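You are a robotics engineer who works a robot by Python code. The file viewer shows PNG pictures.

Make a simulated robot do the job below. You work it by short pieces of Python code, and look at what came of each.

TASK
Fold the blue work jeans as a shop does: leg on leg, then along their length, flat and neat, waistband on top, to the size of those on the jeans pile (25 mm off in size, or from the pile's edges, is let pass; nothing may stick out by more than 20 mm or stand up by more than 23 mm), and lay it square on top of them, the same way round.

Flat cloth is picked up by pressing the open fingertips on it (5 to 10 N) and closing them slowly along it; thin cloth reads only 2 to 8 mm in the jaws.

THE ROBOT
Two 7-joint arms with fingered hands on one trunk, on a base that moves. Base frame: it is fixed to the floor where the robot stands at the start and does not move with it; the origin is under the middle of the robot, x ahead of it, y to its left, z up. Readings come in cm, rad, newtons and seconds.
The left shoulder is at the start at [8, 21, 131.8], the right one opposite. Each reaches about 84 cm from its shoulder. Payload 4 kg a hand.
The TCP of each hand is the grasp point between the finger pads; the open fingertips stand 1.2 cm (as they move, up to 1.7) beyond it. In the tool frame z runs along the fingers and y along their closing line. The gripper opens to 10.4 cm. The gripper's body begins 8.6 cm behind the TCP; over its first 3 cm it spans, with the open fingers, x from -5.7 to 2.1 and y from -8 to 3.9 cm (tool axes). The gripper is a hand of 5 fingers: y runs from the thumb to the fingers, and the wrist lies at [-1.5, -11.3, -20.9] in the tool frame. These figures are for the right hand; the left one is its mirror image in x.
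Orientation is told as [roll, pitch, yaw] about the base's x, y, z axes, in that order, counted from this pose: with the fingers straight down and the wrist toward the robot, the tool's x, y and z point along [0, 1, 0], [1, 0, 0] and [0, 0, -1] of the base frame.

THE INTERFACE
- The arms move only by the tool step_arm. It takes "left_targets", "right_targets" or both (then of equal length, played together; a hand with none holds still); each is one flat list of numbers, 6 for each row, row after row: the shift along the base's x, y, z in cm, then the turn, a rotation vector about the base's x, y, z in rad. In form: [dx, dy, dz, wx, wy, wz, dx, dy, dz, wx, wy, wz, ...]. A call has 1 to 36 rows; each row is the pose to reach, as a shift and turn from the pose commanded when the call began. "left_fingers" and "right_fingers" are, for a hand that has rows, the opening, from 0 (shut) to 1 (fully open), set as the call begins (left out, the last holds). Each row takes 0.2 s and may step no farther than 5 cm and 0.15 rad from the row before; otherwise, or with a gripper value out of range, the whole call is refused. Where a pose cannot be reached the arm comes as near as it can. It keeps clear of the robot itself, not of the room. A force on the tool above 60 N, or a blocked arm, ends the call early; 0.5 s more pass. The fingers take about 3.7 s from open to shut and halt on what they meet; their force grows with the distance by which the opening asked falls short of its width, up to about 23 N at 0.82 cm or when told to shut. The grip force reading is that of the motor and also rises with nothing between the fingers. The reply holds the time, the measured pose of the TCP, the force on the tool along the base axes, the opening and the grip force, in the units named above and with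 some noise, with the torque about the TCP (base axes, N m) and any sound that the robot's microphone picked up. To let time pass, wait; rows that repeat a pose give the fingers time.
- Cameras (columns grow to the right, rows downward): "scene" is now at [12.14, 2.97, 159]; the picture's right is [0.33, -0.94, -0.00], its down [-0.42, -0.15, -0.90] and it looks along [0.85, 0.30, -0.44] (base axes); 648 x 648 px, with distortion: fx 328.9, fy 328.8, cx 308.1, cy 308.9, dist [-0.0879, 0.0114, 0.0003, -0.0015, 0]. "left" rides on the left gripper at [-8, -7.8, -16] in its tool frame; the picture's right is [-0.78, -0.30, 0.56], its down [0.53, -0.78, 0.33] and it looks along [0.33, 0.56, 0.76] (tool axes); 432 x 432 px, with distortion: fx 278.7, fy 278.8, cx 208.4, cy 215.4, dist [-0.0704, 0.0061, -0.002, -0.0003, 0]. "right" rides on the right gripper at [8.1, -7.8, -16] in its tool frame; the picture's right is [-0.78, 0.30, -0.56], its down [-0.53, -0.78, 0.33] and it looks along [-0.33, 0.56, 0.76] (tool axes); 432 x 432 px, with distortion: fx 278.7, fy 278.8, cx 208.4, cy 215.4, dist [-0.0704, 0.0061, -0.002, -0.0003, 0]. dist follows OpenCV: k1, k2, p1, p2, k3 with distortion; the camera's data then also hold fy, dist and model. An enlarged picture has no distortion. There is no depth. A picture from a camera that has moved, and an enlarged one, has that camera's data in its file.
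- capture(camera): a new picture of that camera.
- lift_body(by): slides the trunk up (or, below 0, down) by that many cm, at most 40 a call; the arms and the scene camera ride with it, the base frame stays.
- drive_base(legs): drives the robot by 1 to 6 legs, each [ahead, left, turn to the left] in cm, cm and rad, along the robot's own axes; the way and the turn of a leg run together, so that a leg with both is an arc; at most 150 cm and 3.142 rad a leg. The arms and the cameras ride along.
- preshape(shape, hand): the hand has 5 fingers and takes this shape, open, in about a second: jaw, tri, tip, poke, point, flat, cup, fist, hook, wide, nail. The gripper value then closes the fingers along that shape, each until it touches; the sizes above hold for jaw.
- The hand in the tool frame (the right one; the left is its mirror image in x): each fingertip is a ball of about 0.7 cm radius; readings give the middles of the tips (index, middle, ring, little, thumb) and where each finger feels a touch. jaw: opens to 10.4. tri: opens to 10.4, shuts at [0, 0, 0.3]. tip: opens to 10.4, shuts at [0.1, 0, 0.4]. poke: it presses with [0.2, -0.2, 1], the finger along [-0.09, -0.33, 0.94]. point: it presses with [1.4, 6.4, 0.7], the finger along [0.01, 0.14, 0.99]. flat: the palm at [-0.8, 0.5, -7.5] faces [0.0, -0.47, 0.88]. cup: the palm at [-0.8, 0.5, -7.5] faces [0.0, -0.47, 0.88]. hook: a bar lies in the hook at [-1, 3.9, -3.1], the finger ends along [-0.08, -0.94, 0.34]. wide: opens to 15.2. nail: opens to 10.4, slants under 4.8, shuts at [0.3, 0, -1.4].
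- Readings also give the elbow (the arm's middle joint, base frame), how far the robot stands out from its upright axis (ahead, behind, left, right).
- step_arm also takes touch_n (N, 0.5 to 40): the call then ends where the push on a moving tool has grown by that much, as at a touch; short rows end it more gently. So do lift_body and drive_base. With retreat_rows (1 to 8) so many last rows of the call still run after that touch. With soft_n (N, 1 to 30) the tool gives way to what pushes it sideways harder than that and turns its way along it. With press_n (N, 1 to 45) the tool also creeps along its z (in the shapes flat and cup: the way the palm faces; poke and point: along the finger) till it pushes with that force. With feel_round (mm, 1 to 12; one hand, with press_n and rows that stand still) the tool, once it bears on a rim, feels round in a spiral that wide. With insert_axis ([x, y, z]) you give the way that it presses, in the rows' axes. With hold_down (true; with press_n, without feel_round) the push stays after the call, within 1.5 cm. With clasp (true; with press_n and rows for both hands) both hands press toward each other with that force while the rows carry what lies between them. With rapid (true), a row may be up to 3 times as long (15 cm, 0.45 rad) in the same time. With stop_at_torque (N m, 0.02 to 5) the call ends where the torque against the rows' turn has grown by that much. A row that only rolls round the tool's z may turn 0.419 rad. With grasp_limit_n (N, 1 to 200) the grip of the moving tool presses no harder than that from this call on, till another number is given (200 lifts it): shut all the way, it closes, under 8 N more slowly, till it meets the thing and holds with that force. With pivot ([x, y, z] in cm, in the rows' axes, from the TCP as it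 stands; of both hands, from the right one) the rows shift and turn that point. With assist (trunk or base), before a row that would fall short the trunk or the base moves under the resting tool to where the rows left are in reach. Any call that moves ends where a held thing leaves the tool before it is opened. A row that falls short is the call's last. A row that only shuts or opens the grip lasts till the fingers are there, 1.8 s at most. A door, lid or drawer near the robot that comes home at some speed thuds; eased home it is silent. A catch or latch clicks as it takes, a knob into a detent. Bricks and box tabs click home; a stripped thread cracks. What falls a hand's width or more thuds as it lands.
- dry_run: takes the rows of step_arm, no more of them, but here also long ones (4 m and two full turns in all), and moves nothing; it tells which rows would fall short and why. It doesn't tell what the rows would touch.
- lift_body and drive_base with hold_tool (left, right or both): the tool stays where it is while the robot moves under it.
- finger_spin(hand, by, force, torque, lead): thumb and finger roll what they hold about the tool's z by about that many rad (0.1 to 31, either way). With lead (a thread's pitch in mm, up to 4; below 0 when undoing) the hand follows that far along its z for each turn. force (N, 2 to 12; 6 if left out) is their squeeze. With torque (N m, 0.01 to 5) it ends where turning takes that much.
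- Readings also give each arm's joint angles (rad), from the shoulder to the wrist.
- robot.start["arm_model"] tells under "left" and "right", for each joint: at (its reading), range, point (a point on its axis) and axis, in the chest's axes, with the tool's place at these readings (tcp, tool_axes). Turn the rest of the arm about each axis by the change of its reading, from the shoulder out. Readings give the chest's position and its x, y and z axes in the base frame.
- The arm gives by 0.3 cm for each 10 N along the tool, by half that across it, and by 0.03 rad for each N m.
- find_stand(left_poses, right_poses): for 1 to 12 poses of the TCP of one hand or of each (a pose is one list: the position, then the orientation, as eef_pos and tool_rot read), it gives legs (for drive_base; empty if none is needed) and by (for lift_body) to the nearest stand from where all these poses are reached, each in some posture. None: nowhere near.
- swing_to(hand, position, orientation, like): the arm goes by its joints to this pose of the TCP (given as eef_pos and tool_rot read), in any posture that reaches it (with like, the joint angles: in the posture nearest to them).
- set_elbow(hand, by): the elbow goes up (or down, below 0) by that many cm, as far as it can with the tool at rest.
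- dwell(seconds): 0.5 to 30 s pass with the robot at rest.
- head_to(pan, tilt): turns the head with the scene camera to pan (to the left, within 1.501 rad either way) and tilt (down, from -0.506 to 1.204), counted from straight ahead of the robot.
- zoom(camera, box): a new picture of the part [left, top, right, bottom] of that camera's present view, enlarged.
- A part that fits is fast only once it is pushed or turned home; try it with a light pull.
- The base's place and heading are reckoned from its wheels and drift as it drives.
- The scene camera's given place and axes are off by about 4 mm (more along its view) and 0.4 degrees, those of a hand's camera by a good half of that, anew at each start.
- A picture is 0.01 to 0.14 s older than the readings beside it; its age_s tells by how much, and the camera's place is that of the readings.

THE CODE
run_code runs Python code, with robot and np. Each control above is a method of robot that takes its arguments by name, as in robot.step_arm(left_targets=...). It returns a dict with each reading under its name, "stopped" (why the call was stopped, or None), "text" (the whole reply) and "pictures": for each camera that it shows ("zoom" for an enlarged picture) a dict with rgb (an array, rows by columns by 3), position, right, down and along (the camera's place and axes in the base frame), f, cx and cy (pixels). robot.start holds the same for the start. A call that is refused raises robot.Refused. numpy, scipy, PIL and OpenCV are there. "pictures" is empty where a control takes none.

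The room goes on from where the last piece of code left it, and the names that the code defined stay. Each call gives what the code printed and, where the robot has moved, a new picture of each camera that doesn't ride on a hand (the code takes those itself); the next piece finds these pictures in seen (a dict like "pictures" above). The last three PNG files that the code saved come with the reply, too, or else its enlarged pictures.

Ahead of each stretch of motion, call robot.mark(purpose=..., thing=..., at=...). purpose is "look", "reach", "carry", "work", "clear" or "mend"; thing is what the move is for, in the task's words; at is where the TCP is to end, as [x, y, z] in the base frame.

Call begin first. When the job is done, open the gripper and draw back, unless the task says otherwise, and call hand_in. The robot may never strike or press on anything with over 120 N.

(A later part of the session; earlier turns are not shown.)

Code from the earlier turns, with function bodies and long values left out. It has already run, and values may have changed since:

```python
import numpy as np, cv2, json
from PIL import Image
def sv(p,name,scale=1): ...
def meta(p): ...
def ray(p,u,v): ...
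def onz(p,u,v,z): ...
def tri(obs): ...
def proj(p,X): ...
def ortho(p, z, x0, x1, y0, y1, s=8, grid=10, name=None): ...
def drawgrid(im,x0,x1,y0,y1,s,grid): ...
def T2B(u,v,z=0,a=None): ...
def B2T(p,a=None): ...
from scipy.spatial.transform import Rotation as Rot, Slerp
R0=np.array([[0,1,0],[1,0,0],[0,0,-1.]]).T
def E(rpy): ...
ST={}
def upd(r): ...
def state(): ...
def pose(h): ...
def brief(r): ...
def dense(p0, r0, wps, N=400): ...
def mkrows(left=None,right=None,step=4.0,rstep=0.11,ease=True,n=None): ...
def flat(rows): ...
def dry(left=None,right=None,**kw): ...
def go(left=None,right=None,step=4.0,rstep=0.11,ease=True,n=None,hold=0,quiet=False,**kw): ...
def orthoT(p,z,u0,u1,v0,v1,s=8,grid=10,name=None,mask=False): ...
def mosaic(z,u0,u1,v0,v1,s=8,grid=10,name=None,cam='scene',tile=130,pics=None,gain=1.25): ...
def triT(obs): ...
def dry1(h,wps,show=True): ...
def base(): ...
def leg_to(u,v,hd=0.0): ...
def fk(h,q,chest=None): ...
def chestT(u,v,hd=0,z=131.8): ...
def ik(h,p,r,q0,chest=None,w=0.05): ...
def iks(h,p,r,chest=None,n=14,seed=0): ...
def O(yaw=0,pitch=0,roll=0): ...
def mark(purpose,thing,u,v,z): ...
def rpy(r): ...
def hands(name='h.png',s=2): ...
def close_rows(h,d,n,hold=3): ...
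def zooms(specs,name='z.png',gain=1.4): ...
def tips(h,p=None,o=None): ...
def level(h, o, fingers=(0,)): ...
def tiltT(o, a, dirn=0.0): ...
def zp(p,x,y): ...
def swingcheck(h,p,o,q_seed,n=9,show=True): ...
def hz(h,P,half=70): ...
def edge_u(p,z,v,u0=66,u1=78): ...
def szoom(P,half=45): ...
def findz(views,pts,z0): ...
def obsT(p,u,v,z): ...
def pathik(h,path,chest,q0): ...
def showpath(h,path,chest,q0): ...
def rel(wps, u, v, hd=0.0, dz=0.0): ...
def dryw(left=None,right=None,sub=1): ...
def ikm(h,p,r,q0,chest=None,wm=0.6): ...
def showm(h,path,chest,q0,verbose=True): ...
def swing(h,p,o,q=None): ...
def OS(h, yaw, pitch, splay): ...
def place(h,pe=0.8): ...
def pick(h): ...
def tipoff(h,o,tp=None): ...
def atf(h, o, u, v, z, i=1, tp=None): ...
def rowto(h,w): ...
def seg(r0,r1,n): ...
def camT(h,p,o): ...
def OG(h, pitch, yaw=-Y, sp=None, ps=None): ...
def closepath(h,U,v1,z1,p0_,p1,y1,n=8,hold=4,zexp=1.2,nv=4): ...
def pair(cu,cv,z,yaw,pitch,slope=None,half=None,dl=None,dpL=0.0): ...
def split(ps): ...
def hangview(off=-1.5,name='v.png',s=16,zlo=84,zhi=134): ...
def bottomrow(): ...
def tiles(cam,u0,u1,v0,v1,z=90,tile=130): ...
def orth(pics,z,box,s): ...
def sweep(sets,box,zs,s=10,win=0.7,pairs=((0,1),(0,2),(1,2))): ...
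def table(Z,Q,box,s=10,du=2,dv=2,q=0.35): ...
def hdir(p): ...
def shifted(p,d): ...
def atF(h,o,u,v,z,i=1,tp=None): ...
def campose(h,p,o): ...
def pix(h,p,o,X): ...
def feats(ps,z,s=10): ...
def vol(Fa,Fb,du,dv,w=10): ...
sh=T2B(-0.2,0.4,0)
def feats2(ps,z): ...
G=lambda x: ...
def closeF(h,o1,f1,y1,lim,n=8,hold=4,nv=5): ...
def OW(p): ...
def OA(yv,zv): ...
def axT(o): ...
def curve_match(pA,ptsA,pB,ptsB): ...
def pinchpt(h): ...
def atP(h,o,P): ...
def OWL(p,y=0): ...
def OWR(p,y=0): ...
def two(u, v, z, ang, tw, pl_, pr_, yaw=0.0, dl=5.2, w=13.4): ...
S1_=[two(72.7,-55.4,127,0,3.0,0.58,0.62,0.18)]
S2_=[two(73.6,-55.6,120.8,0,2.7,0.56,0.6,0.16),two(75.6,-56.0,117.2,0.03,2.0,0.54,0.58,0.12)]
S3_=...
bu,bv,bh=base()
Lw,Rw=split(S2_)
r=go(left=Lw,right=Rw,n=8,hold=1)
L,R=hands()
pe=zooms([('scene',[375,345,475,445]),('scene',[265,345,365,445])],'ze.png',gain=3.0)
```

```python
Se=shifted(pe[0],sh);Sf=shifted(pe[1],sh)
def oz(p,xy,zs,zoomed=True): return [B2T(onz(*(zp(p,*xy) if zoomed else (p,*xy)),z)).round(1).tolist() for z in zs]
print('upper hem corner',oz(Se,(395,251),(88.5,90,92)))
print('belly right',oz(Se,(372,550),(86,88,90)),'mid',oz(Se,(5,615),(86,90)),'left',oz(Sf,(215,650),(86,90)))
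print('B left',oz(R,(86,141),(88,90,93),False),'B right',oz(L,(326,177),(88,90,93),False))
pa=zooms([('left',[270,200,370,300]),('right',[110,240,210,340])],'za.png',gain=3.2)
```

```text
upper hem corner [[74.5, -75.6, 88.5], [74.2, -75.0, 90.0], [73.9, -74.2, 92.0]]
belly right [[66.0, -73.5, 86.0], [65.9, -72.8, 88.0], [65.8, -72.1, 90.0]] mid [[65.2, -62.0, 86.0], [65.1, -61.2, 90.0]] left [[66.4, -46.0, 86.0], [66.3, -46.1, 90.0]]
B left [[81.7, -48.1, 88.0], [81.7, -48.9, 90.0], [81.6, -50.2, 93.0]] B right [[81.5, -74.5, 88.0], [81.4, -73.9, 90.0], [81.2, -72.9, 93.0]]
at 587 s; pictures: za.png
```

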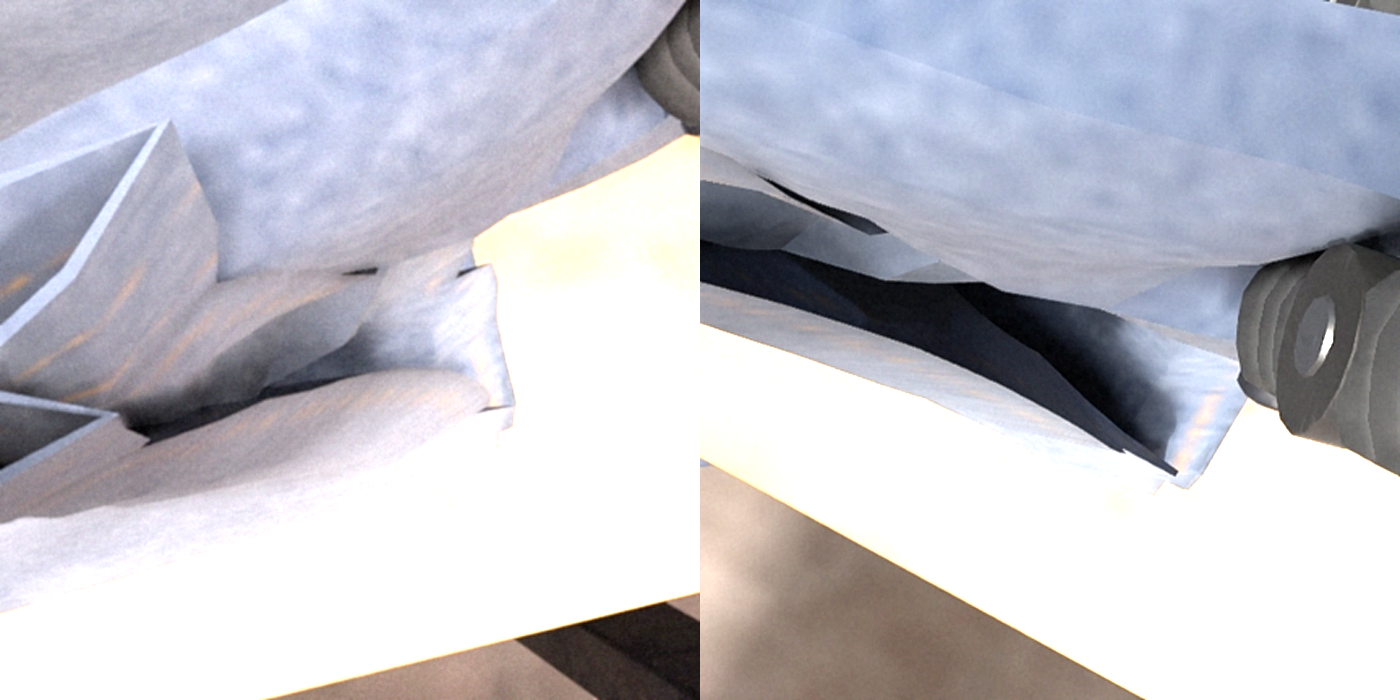

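```python
S3_=[two(77.0,-56.2,115.3,0.08,1.6,0.53,0.56,0.1),two(80.5,-56.6,112.7,0.18,1.0,0.52,0.55,0.06),two(85.5,-57.1,108.5,0.35,0.3,0.5,0.52,0.02),two(92,-57.6,102.7,0.6,0,0.5,0.5)]
Lw,Rw=split(S3_)
mark('carry','blue work jeans',102.5,-58.3,93.5)
r=go(left=Lw,right=Rw,step=1.6,rstep=0.06)
print(pinchpt('left').round(1),pinchpt('right').round(1))
L,R=hands()
pics=mosaic(89,60,120,-85,-35,s=16,grid=5,name='m.png')
```

```text
t 590.2 stopped: None
  left T [ 92.7  -57.55 102.94] rot [-0.302, 0.501, -0.082] F [-1.1, -2.1, -1.3] open 0.0 grip 12.0 elb [ 93. -20. 130.]
  right T [ 89.71 -70.99  98.63] rot [0.297, 0.504, -0.113] F [1.1, 2.2, 1.1] open 0.0 grip 12.3 elb [ 66. -97. 126.]
  | left joints allow a turn about the tool's z of: [3.665, -2.094]
  | right joints allow a turn about the tool's z of: [2.793, -3.142]
[ 92.1 -57.6 102.7] [ 89.1 -71.1  98.3]
at 590 s; pictures: scene, h.png, m.png
```

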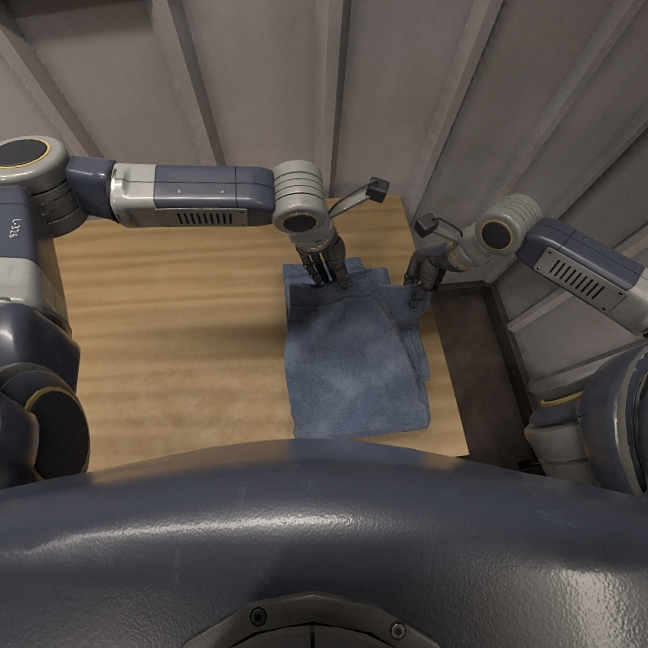

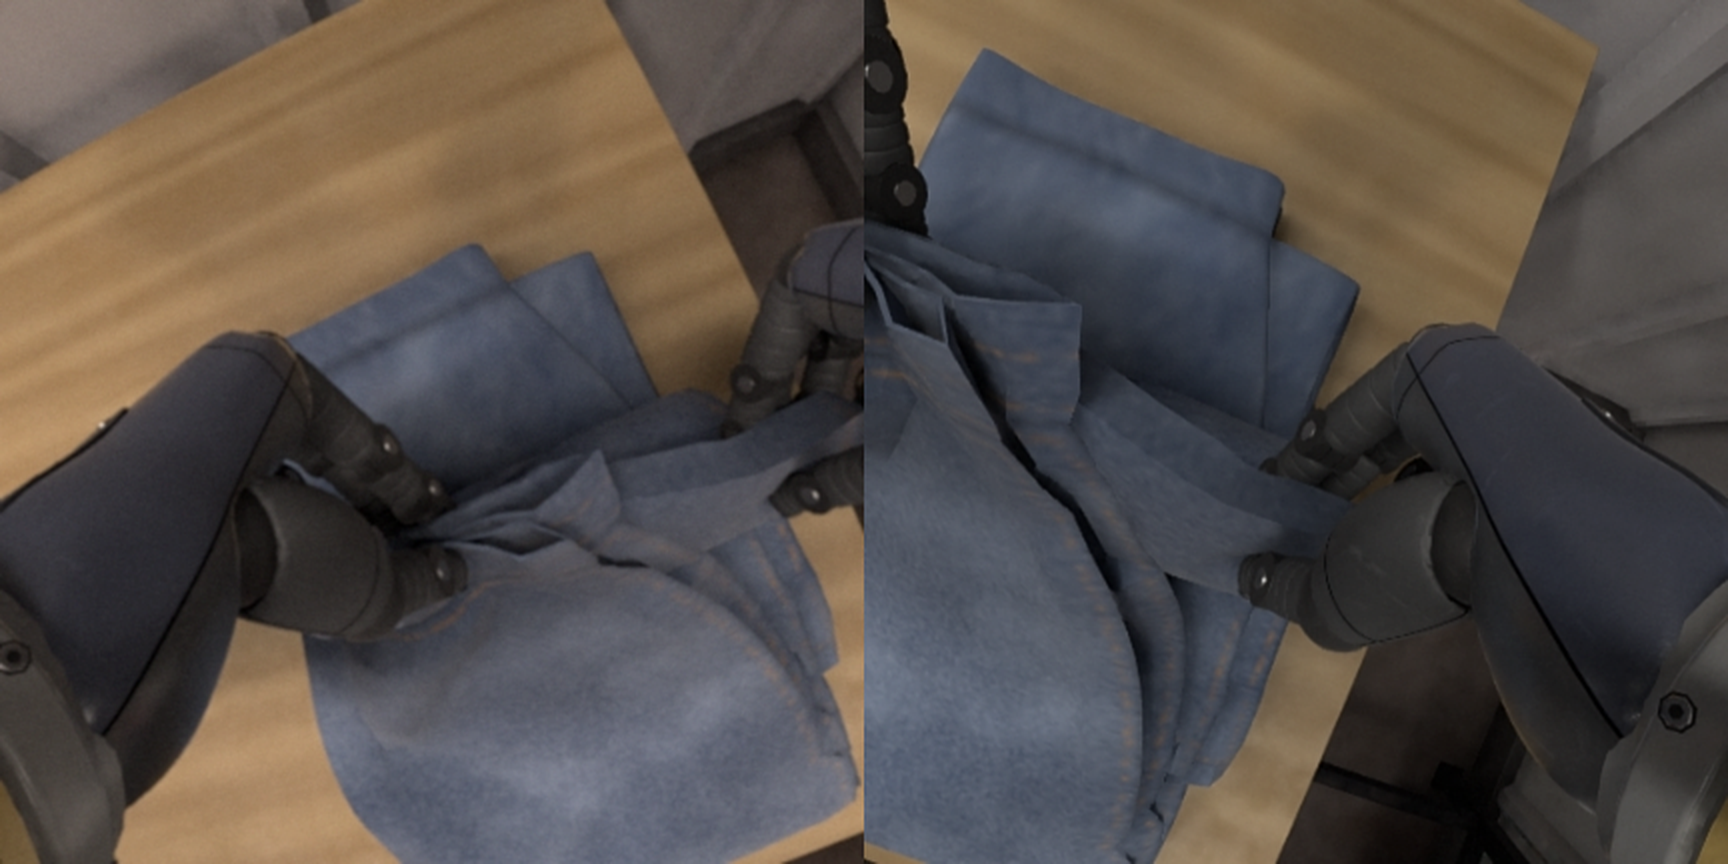

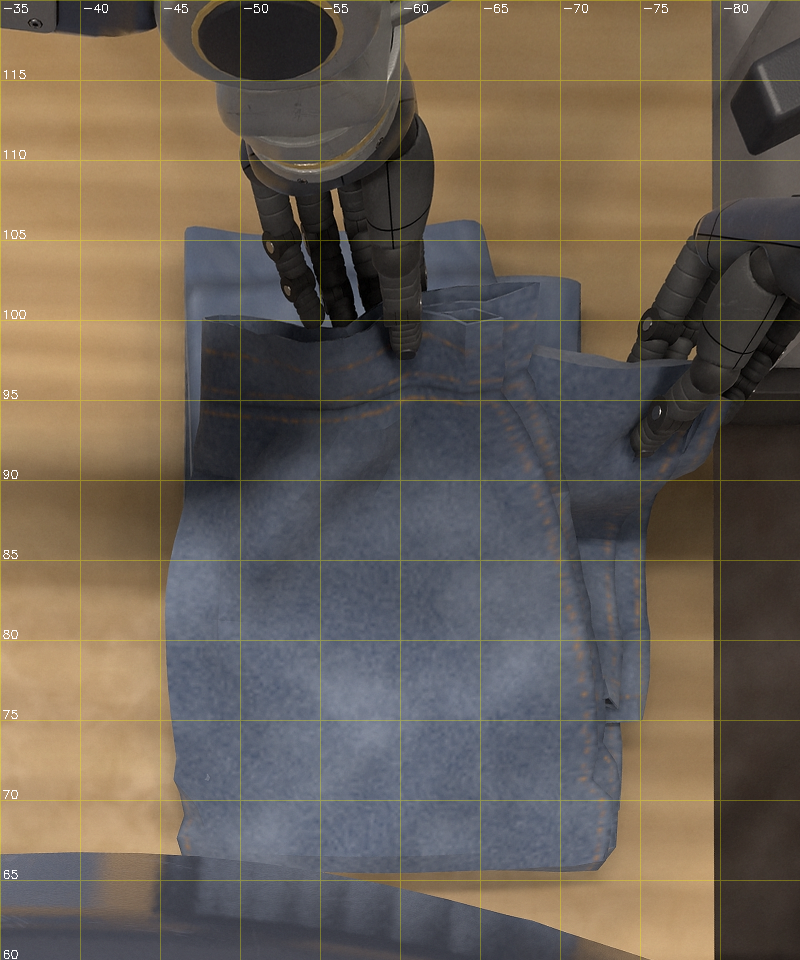

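```python
Lw=[atP('left',OWL(0.55),[95.5,-57.8,100.3]),atP('left',OWL(0.58),[98.8,-58.0,98.0])]
Rw=[atP('right',OWR(0.44),[91.8,-71.1,96.7]),atP('right',OWR(0.38),[94.3,-71.2,95.2])]
print(dryw(Lw,Rw),[round(np.linalg.norm(camT('right',*b)-camT('left',*a)),1) for a,b in zip(Lw,Rw)])
r=go(left=Lw,right=Rw,n=7)
print(pinchpt('left').round(1),pinchpt('right').round(1))
L,R=hands()
pics=mosaic(89,60,120,-85,-35,s=16,grid=5,name='m.png')
```

```text
every row is in reach [np.float64(10.2), np.float64(11.6)]
t 592.2 stopped: None
  left T [ 99.43 -58.04  98.21] rot [-0.304, 0.583, -0.082] F [-1.0, -0.1, -1.9] open 0.0 grip 11.8 elb [ 93. -22. 127.]
  right T [ 94.87 -71.27  95.49] rot [0.293, 0.384, -0.113] F [-0.2, 0.8, 0.3] open 0.0 grip 12.3 elb [ 68. -96. 124.]
  | left joints allow a turn about the tool's z of: [2.269, -1.396]
  | right joints allow a turn about the tool's z of: [2.967, -2.443]
[ 98.8 -58.1  98. ] [ 94.3 -71.4  95.2]
at 592 s; pictures: scene, h.png, m.png
```

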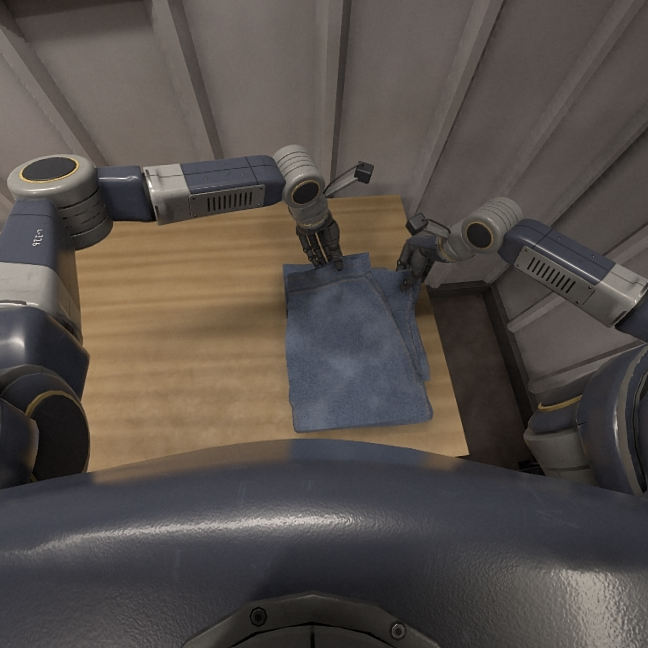

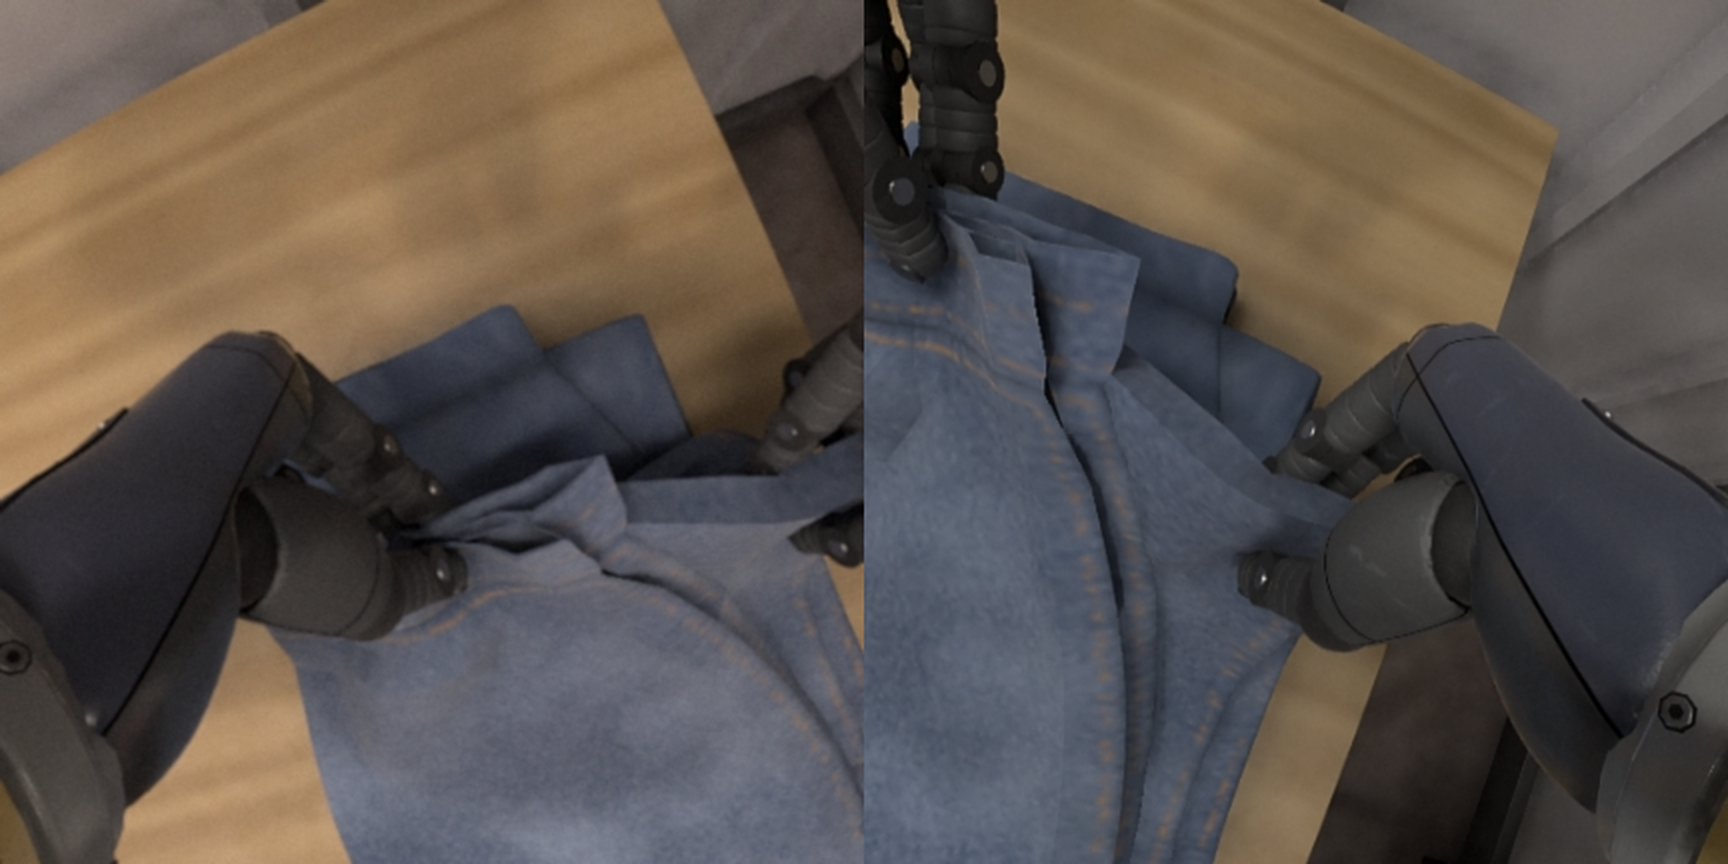

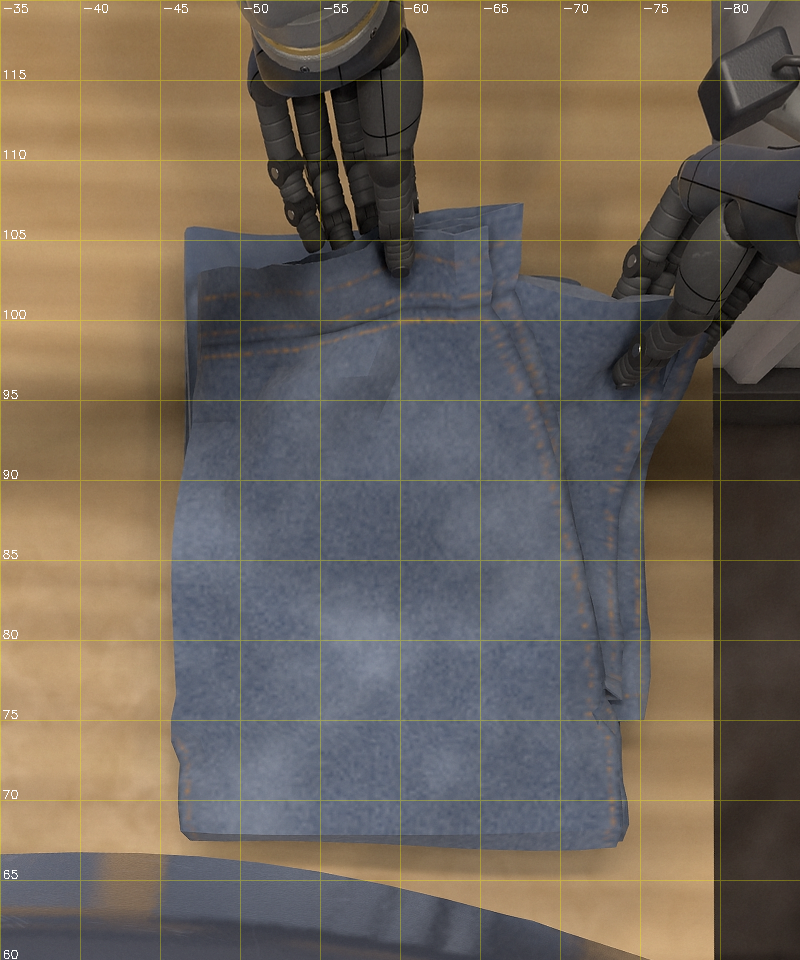

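```python
pr,orr=pose('right')
Rw=[(pr+T2B(2.5,-0.8,2.0),orr),(T2B(104,-76,99),OWR(0.5)),(T2B(108,-79,99),OS('right',-0.1,0.7,0.45))]
print(dryw(right=Rw))
mark('clear','blue work jeans (knee fold)',108,-79,99)
r=go(right=[(pr+T2B(0.3,0,0.5),orr)],n=2,hold=4,ease=False,right_fingers=0.5)
r=go(right=Rw,step=2.0,rstep=0.08)
L,R=hands()
pics=mosaic(89,60,120,-85,-35,s=16,grid=5,name='m.png')
```

```text
every row is in reach
t 593.6 stopped: None
  left T [ 99.44 -58.    98.19] rot [-0.302, 0.583, -0.08] F [-0.3, 1.0, -2.1] open 0.0 grip 11.8 elb [ 93. -22. 127.]
  right T [ 95.18 -71.32  95.99] rot [0.293, 0.382, -0.114] F [1.1, -0.3, 0.1] open 5.18 grip 0.1 elb [ 68. -96. 124.]
  | right joints allow a turn about the tool's z of: [2.967, -2.443]
t 596.4 stopped: None
  left T [ 99.46 -58.01  98.19] rot [-0.302, 0.583, -0.08] F [-0.3, 0.8, -2.4] open 0.0 grip 12.0 elb [ 93. -22. 127.]
  right T [108.01 -78.99  98.96] rot [0.455, 0.702, -0.206] F [-0.6, 2.8, -1.7] open 5.18 grip 0.1 elb [ 80. -90. 126.]
  | right joints allow a turn about the tool's z of: [1.047, -0.698]
at 596 s; pictures: scene, h.png, m.png
```

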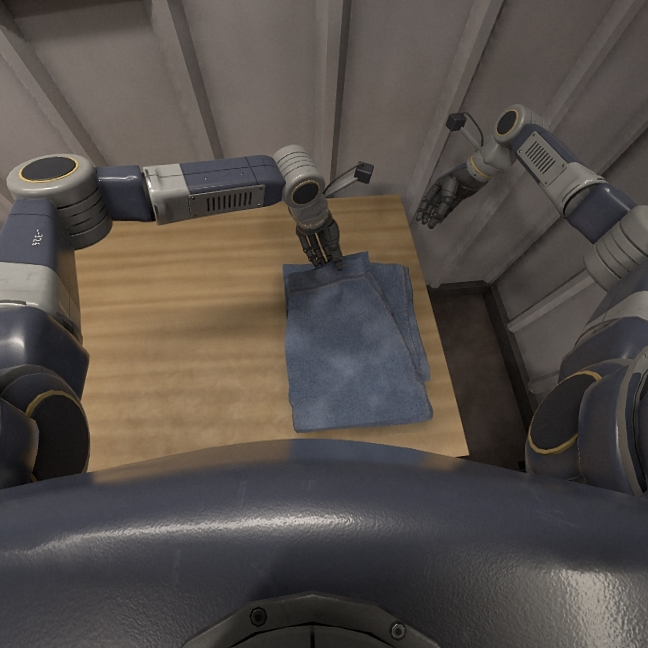

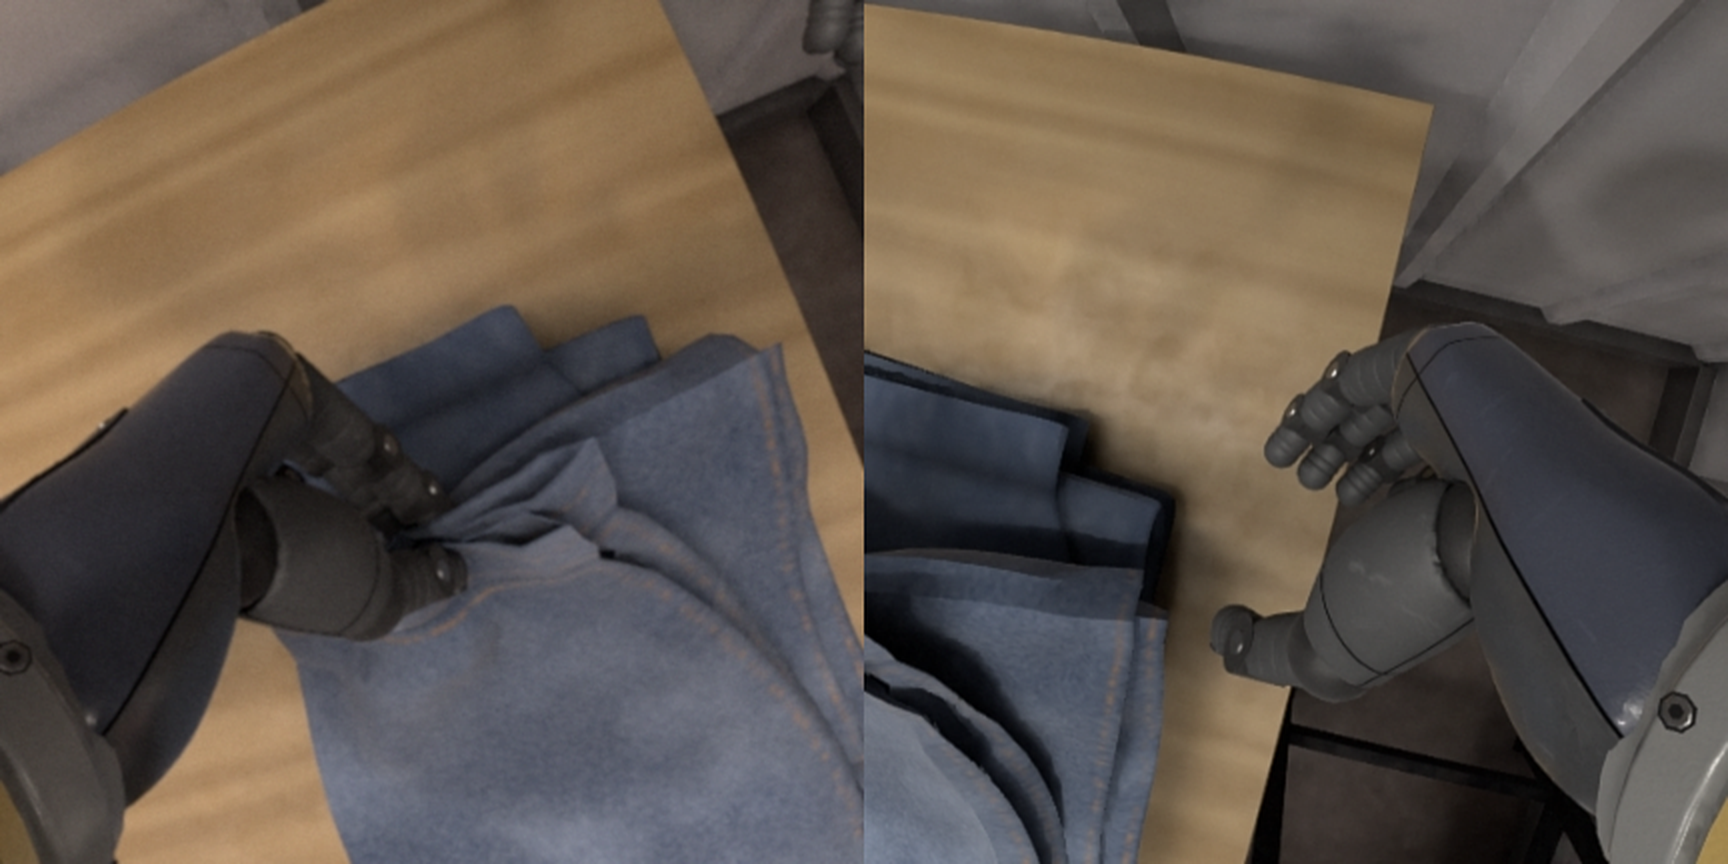

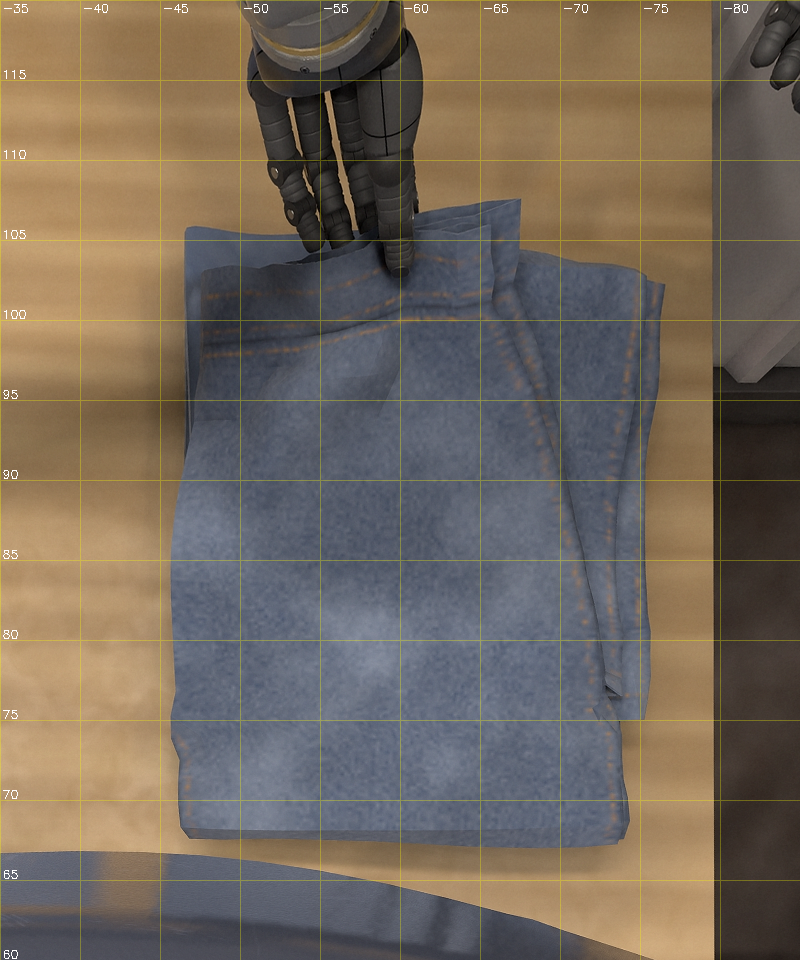

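```python
Lw=[atP('left',OWL(0.65),[101.6,-57.0,95.8]),atP('left',OWL(0.75),[103.8,-56.3,93.2])]
print(dryw(left=Lw+[(T2B(110,-57,93),OWL(0.7))]))
mark('carry','blue work jeans',*B2T(Lw[-1][0]))
r=go(left=Lw,n=8)
print(pinchpt('left').round(1),tips('left').round(1).tolist())
L,R=hands()
pics=mosaic(89,60,120,-85,-35,s=16,grid=5,name='m.png')
```

```text
every row is in reach
t 598.3 stopped: None
  left T [104.47 -56.31  93.16] rot [-0.3, 0.749, -0.085] F [-1.7, -2.2, 0.8] open 0.0 grip 12.0 elb [ 92. -25. 124.]
  right T [108.02 -79.02  98.96] rot [0.454, 0.698, -0.208] F [-0.5, 2.9, -1.8] open 5.18 grip 0.1 elb [ 80. -90. 126.]
  | left joints allow a turn about the tool's z of: [1.396, -0.698]
[103.8 -56.3  93.1] [[104.6, -57.0, 92.7], [104.3, -55.5, 92.2], [103.8, -53.7, 92.4], [104.4, -51.9, 92.9], [103.2, -56.4, 93.8]]
at 598 s; pictures: scene, h.png, m.png
```

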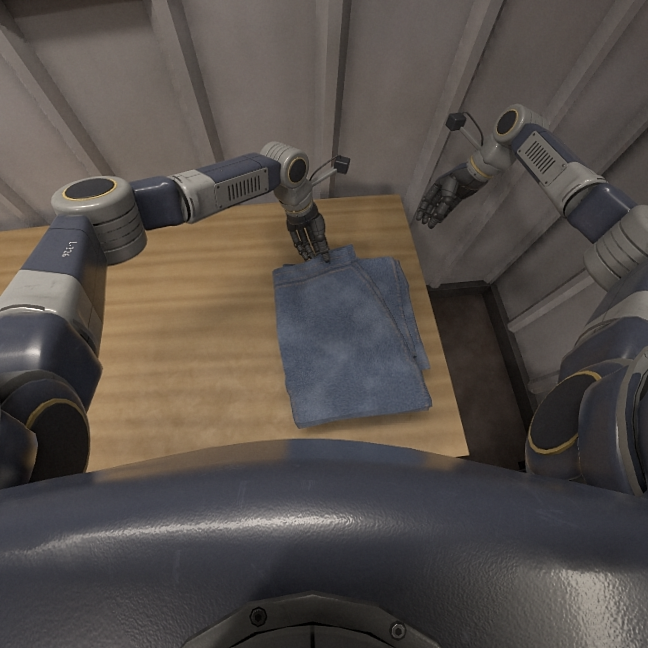

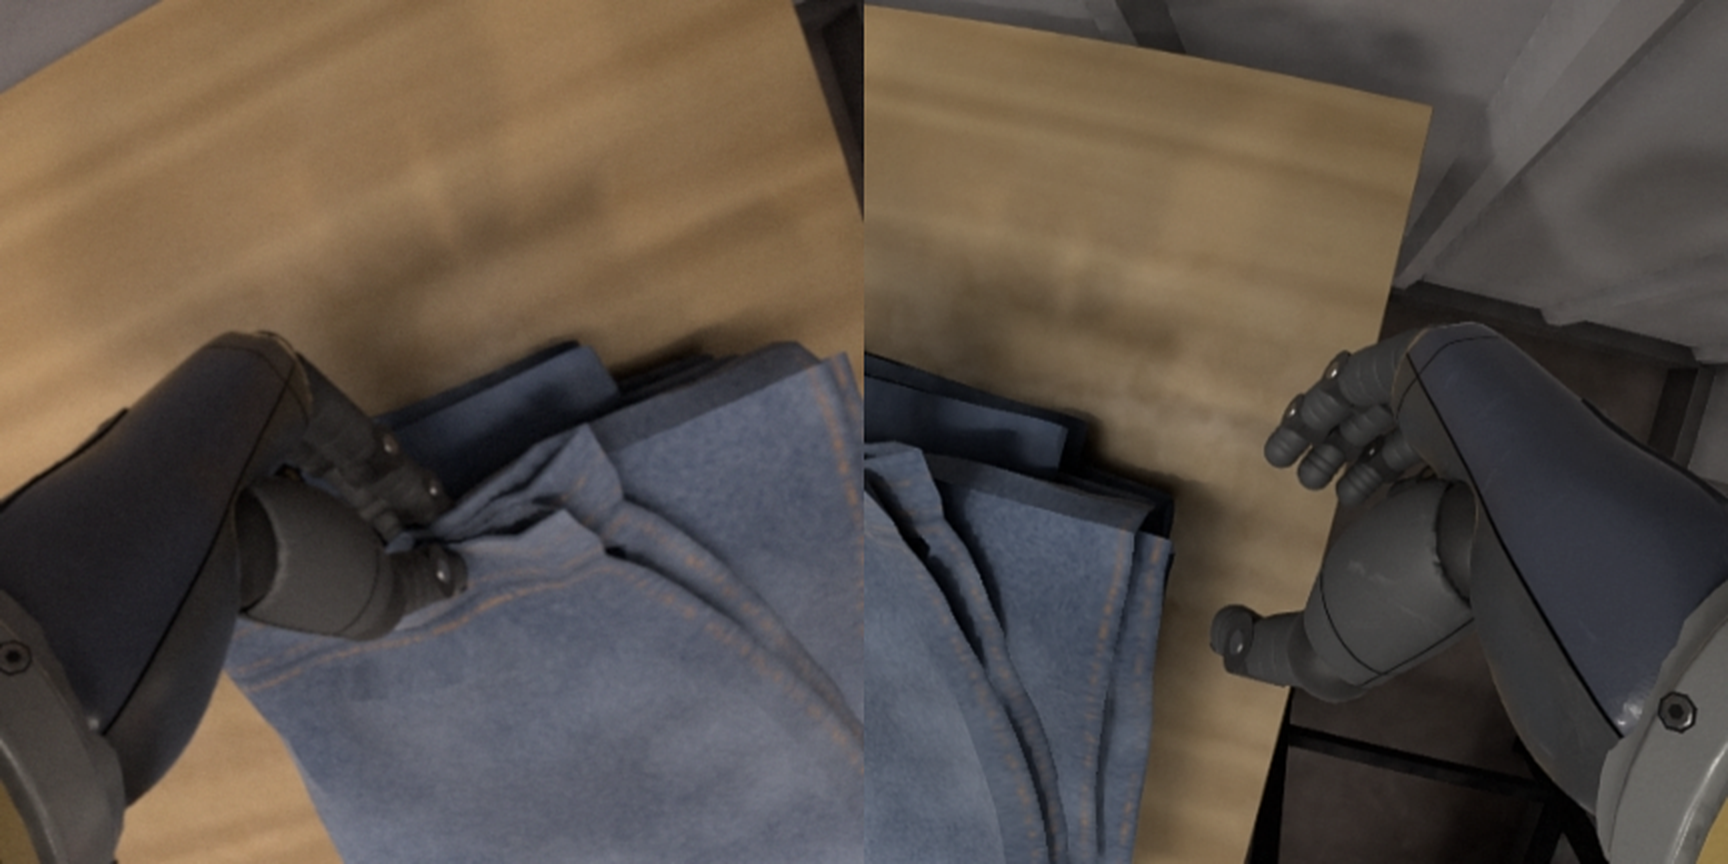

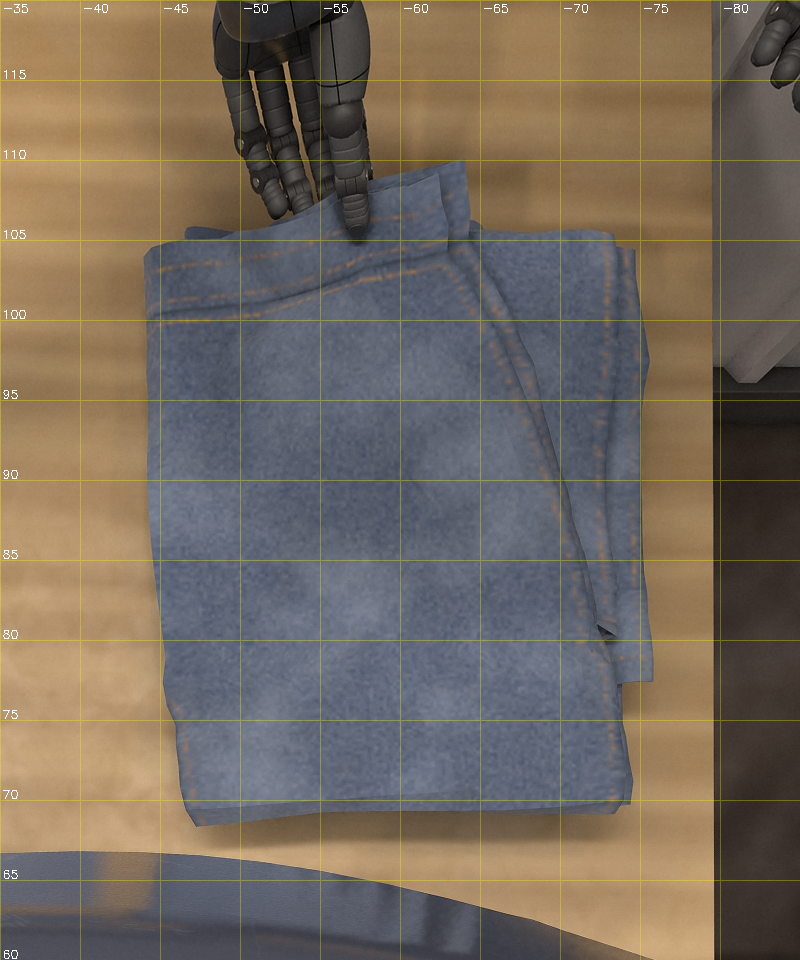

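```python
def openF(h,o1,f1,y1,op,n=5,hold=2):
    p0,o0=pose(h);t0=np.array(ST[h+'_fingertips'][1]);t1=np.array([t0[0],y1,0.4]);f0=tips(h)[1];f1=np.array(f1);rv=(o1*o0.inv()).as_rotvec();rows=[]
    for k in range(1,n+1):
        s=k/n;o=Rot.from_rotvec(rv*s)*o0;d=B2T(o.as_matrix()@R0@(t0+(t1-t0)*s))
        rows.append(np.r_[T2B(*(f0+(f1-f0)*s-d))-p0,rv*s])
    rows=np.array(rows+[rows[-1]]*hold)
    r=upd(robot.step_arm(**{h+'_targets':rows.round(4).ravel().tolist(),h+'_fingers':op}));brief(r);print(tips(h).round(2));return r
mark('mend','blue work jeans (knee fold)',103.5,-56.3,94.5)
r=openF('left',OWL(0.85),[104.5,-55.5,92.7],2.1,0.27)
pa=zooms([('left',[150,160,330,340]),('scene',[285,230,375,320])],'za.png',gain=2.4)
```

```text
t 599.9 stopped: None
  left T [103.7  -56.4   94.75] rot [-0.298, 0.846, -0.075] F [1.6, -2.0, -1.9] open 2.75 grip 0.1 elb [ 92. -25. 124.]
  right T [108.03 -79.01  98.96] rot [0.454, 0.7, -0.208] F [-0.5, 3.0, -1.7] open 5.18 grip 0.1 elb [ 80. -90. 126.]
  | left joints allow a turn about the tool's z of: [1.396, -0.698]
[[104.94 -57.01  93.05]
 [104.53 -55.4   92.69]
 [104.49 -53.71  92.55]
 [105.01 -51.94  92.94]
 [102.02 -56.54  96.27]]
at 600 s; pictures: scene, za.png
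```

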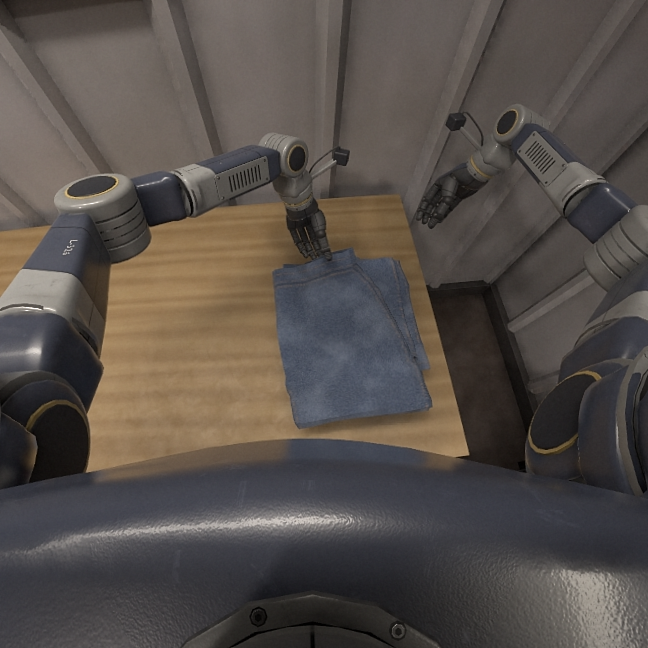

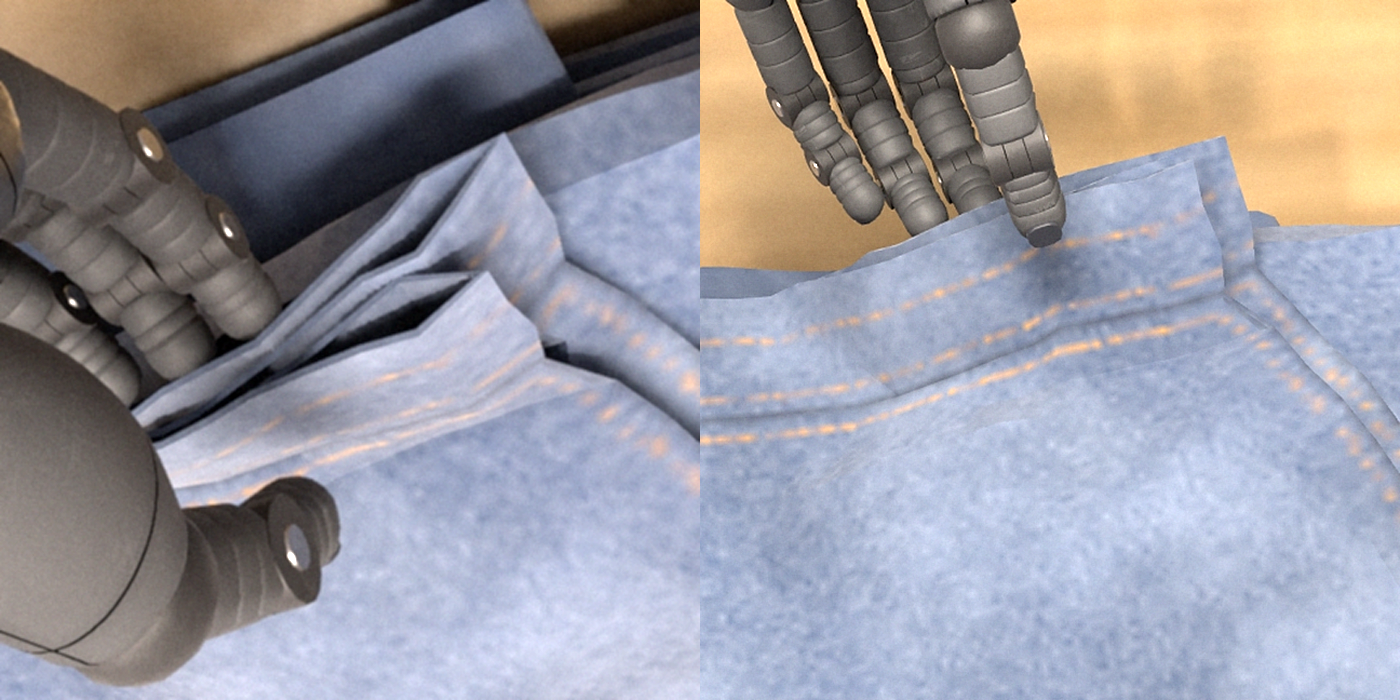

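```python
import inspect
print(brief() if False else '')
print(B2T(pose('left')[0]), B2T(pose('right')[0]))
print(tips('left'))
r=hands()
```

```text
[103.69791538 -56.39707746  94.75      ] [108.02632748 -79.0085734   98.96      ]
[[104.93585304 -57.00689389  93.04834367]
 [104.5345804  -55.40443986  92.68942672]
 [104.48841331 -53.71398631  92.55401846]
 [105.01439519 -51.94282677  92.9408478 ]
 [102.01931835 -56.54474047  96.26525828]]
at 600 s; pictures: h.png
```

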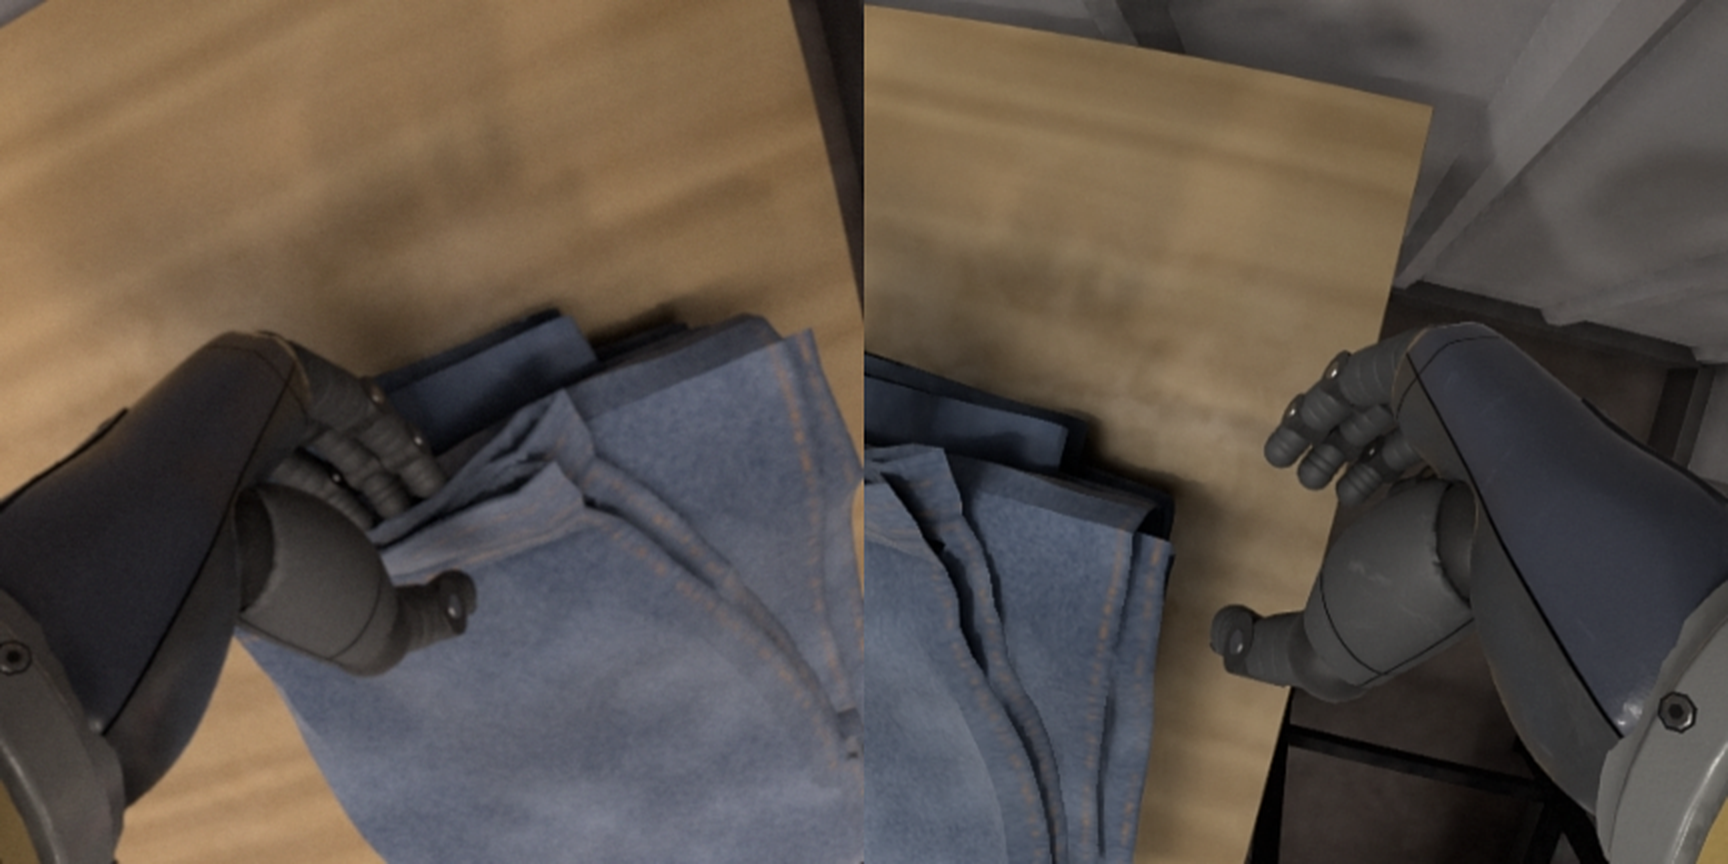

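```python
ps=zooms([('left',[150,150,330,330]),('right',[0,170,170,340])],'z.png',1.6)
P=mosaic(89,62,114,-82,-38,s=18,grid=5,name='m.png')
S=robot.capture(camera='scene')['pictures']['scene']
Image.fromarray(S['rgb']).resize((1100,1100),Image.LANCZOS).save('s.png')
print(camT('left',*pose('left')),camT('right',*pose('right')),B2T(S['position']))
print(ST.keys())
```

```text
[111.83361092 -59.06368122 112.28680936] [113.57435687 -79.38061653 117.66617422] [ 63.88026496 -48.68155963 156.38      ]
dict_keys(['stopped', 'clock', 'left_eef_pos', 'left_tool_rot', 'left_ft_force', 'left_moment', 'left_opening', 'left_grasp_force', 'left_shape', 'left_fingertips', 'left_joint angles', 'left_elbow', 'right_eef_pos', 'right_tool_rot', 'right_ft_force', 'right_moment', 'right_opening', 'right_grasp_force', 'right_shape', 'right_fingertips', 'right_joint angles', 'right_elbow', 'trunk travel left (down, up)', 'robot x, y, heading', 'stands out', 'chest position', 'chest axes', 'head pan, tilt', 'arm_model', 'taken', "left joints allow a turn about the tool's z of", "right joints allow a turn about the tool's z of", 'stopped in row 11 (left hand)', 'left_mean force', 'right_mean force', 'stopped in row 9 (right hand)', 'stopped in row 8 (left hand)', 'stopped in row 7 (right hand)', 'right_still pressing with', 'stopped in row 8 (right hand)', 'stopped in row 9 (left hand)', 'stopped in row 6 (left hand)', 'left_touch'])
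at 600 s; pictures: z.png, m.png, s.png
```

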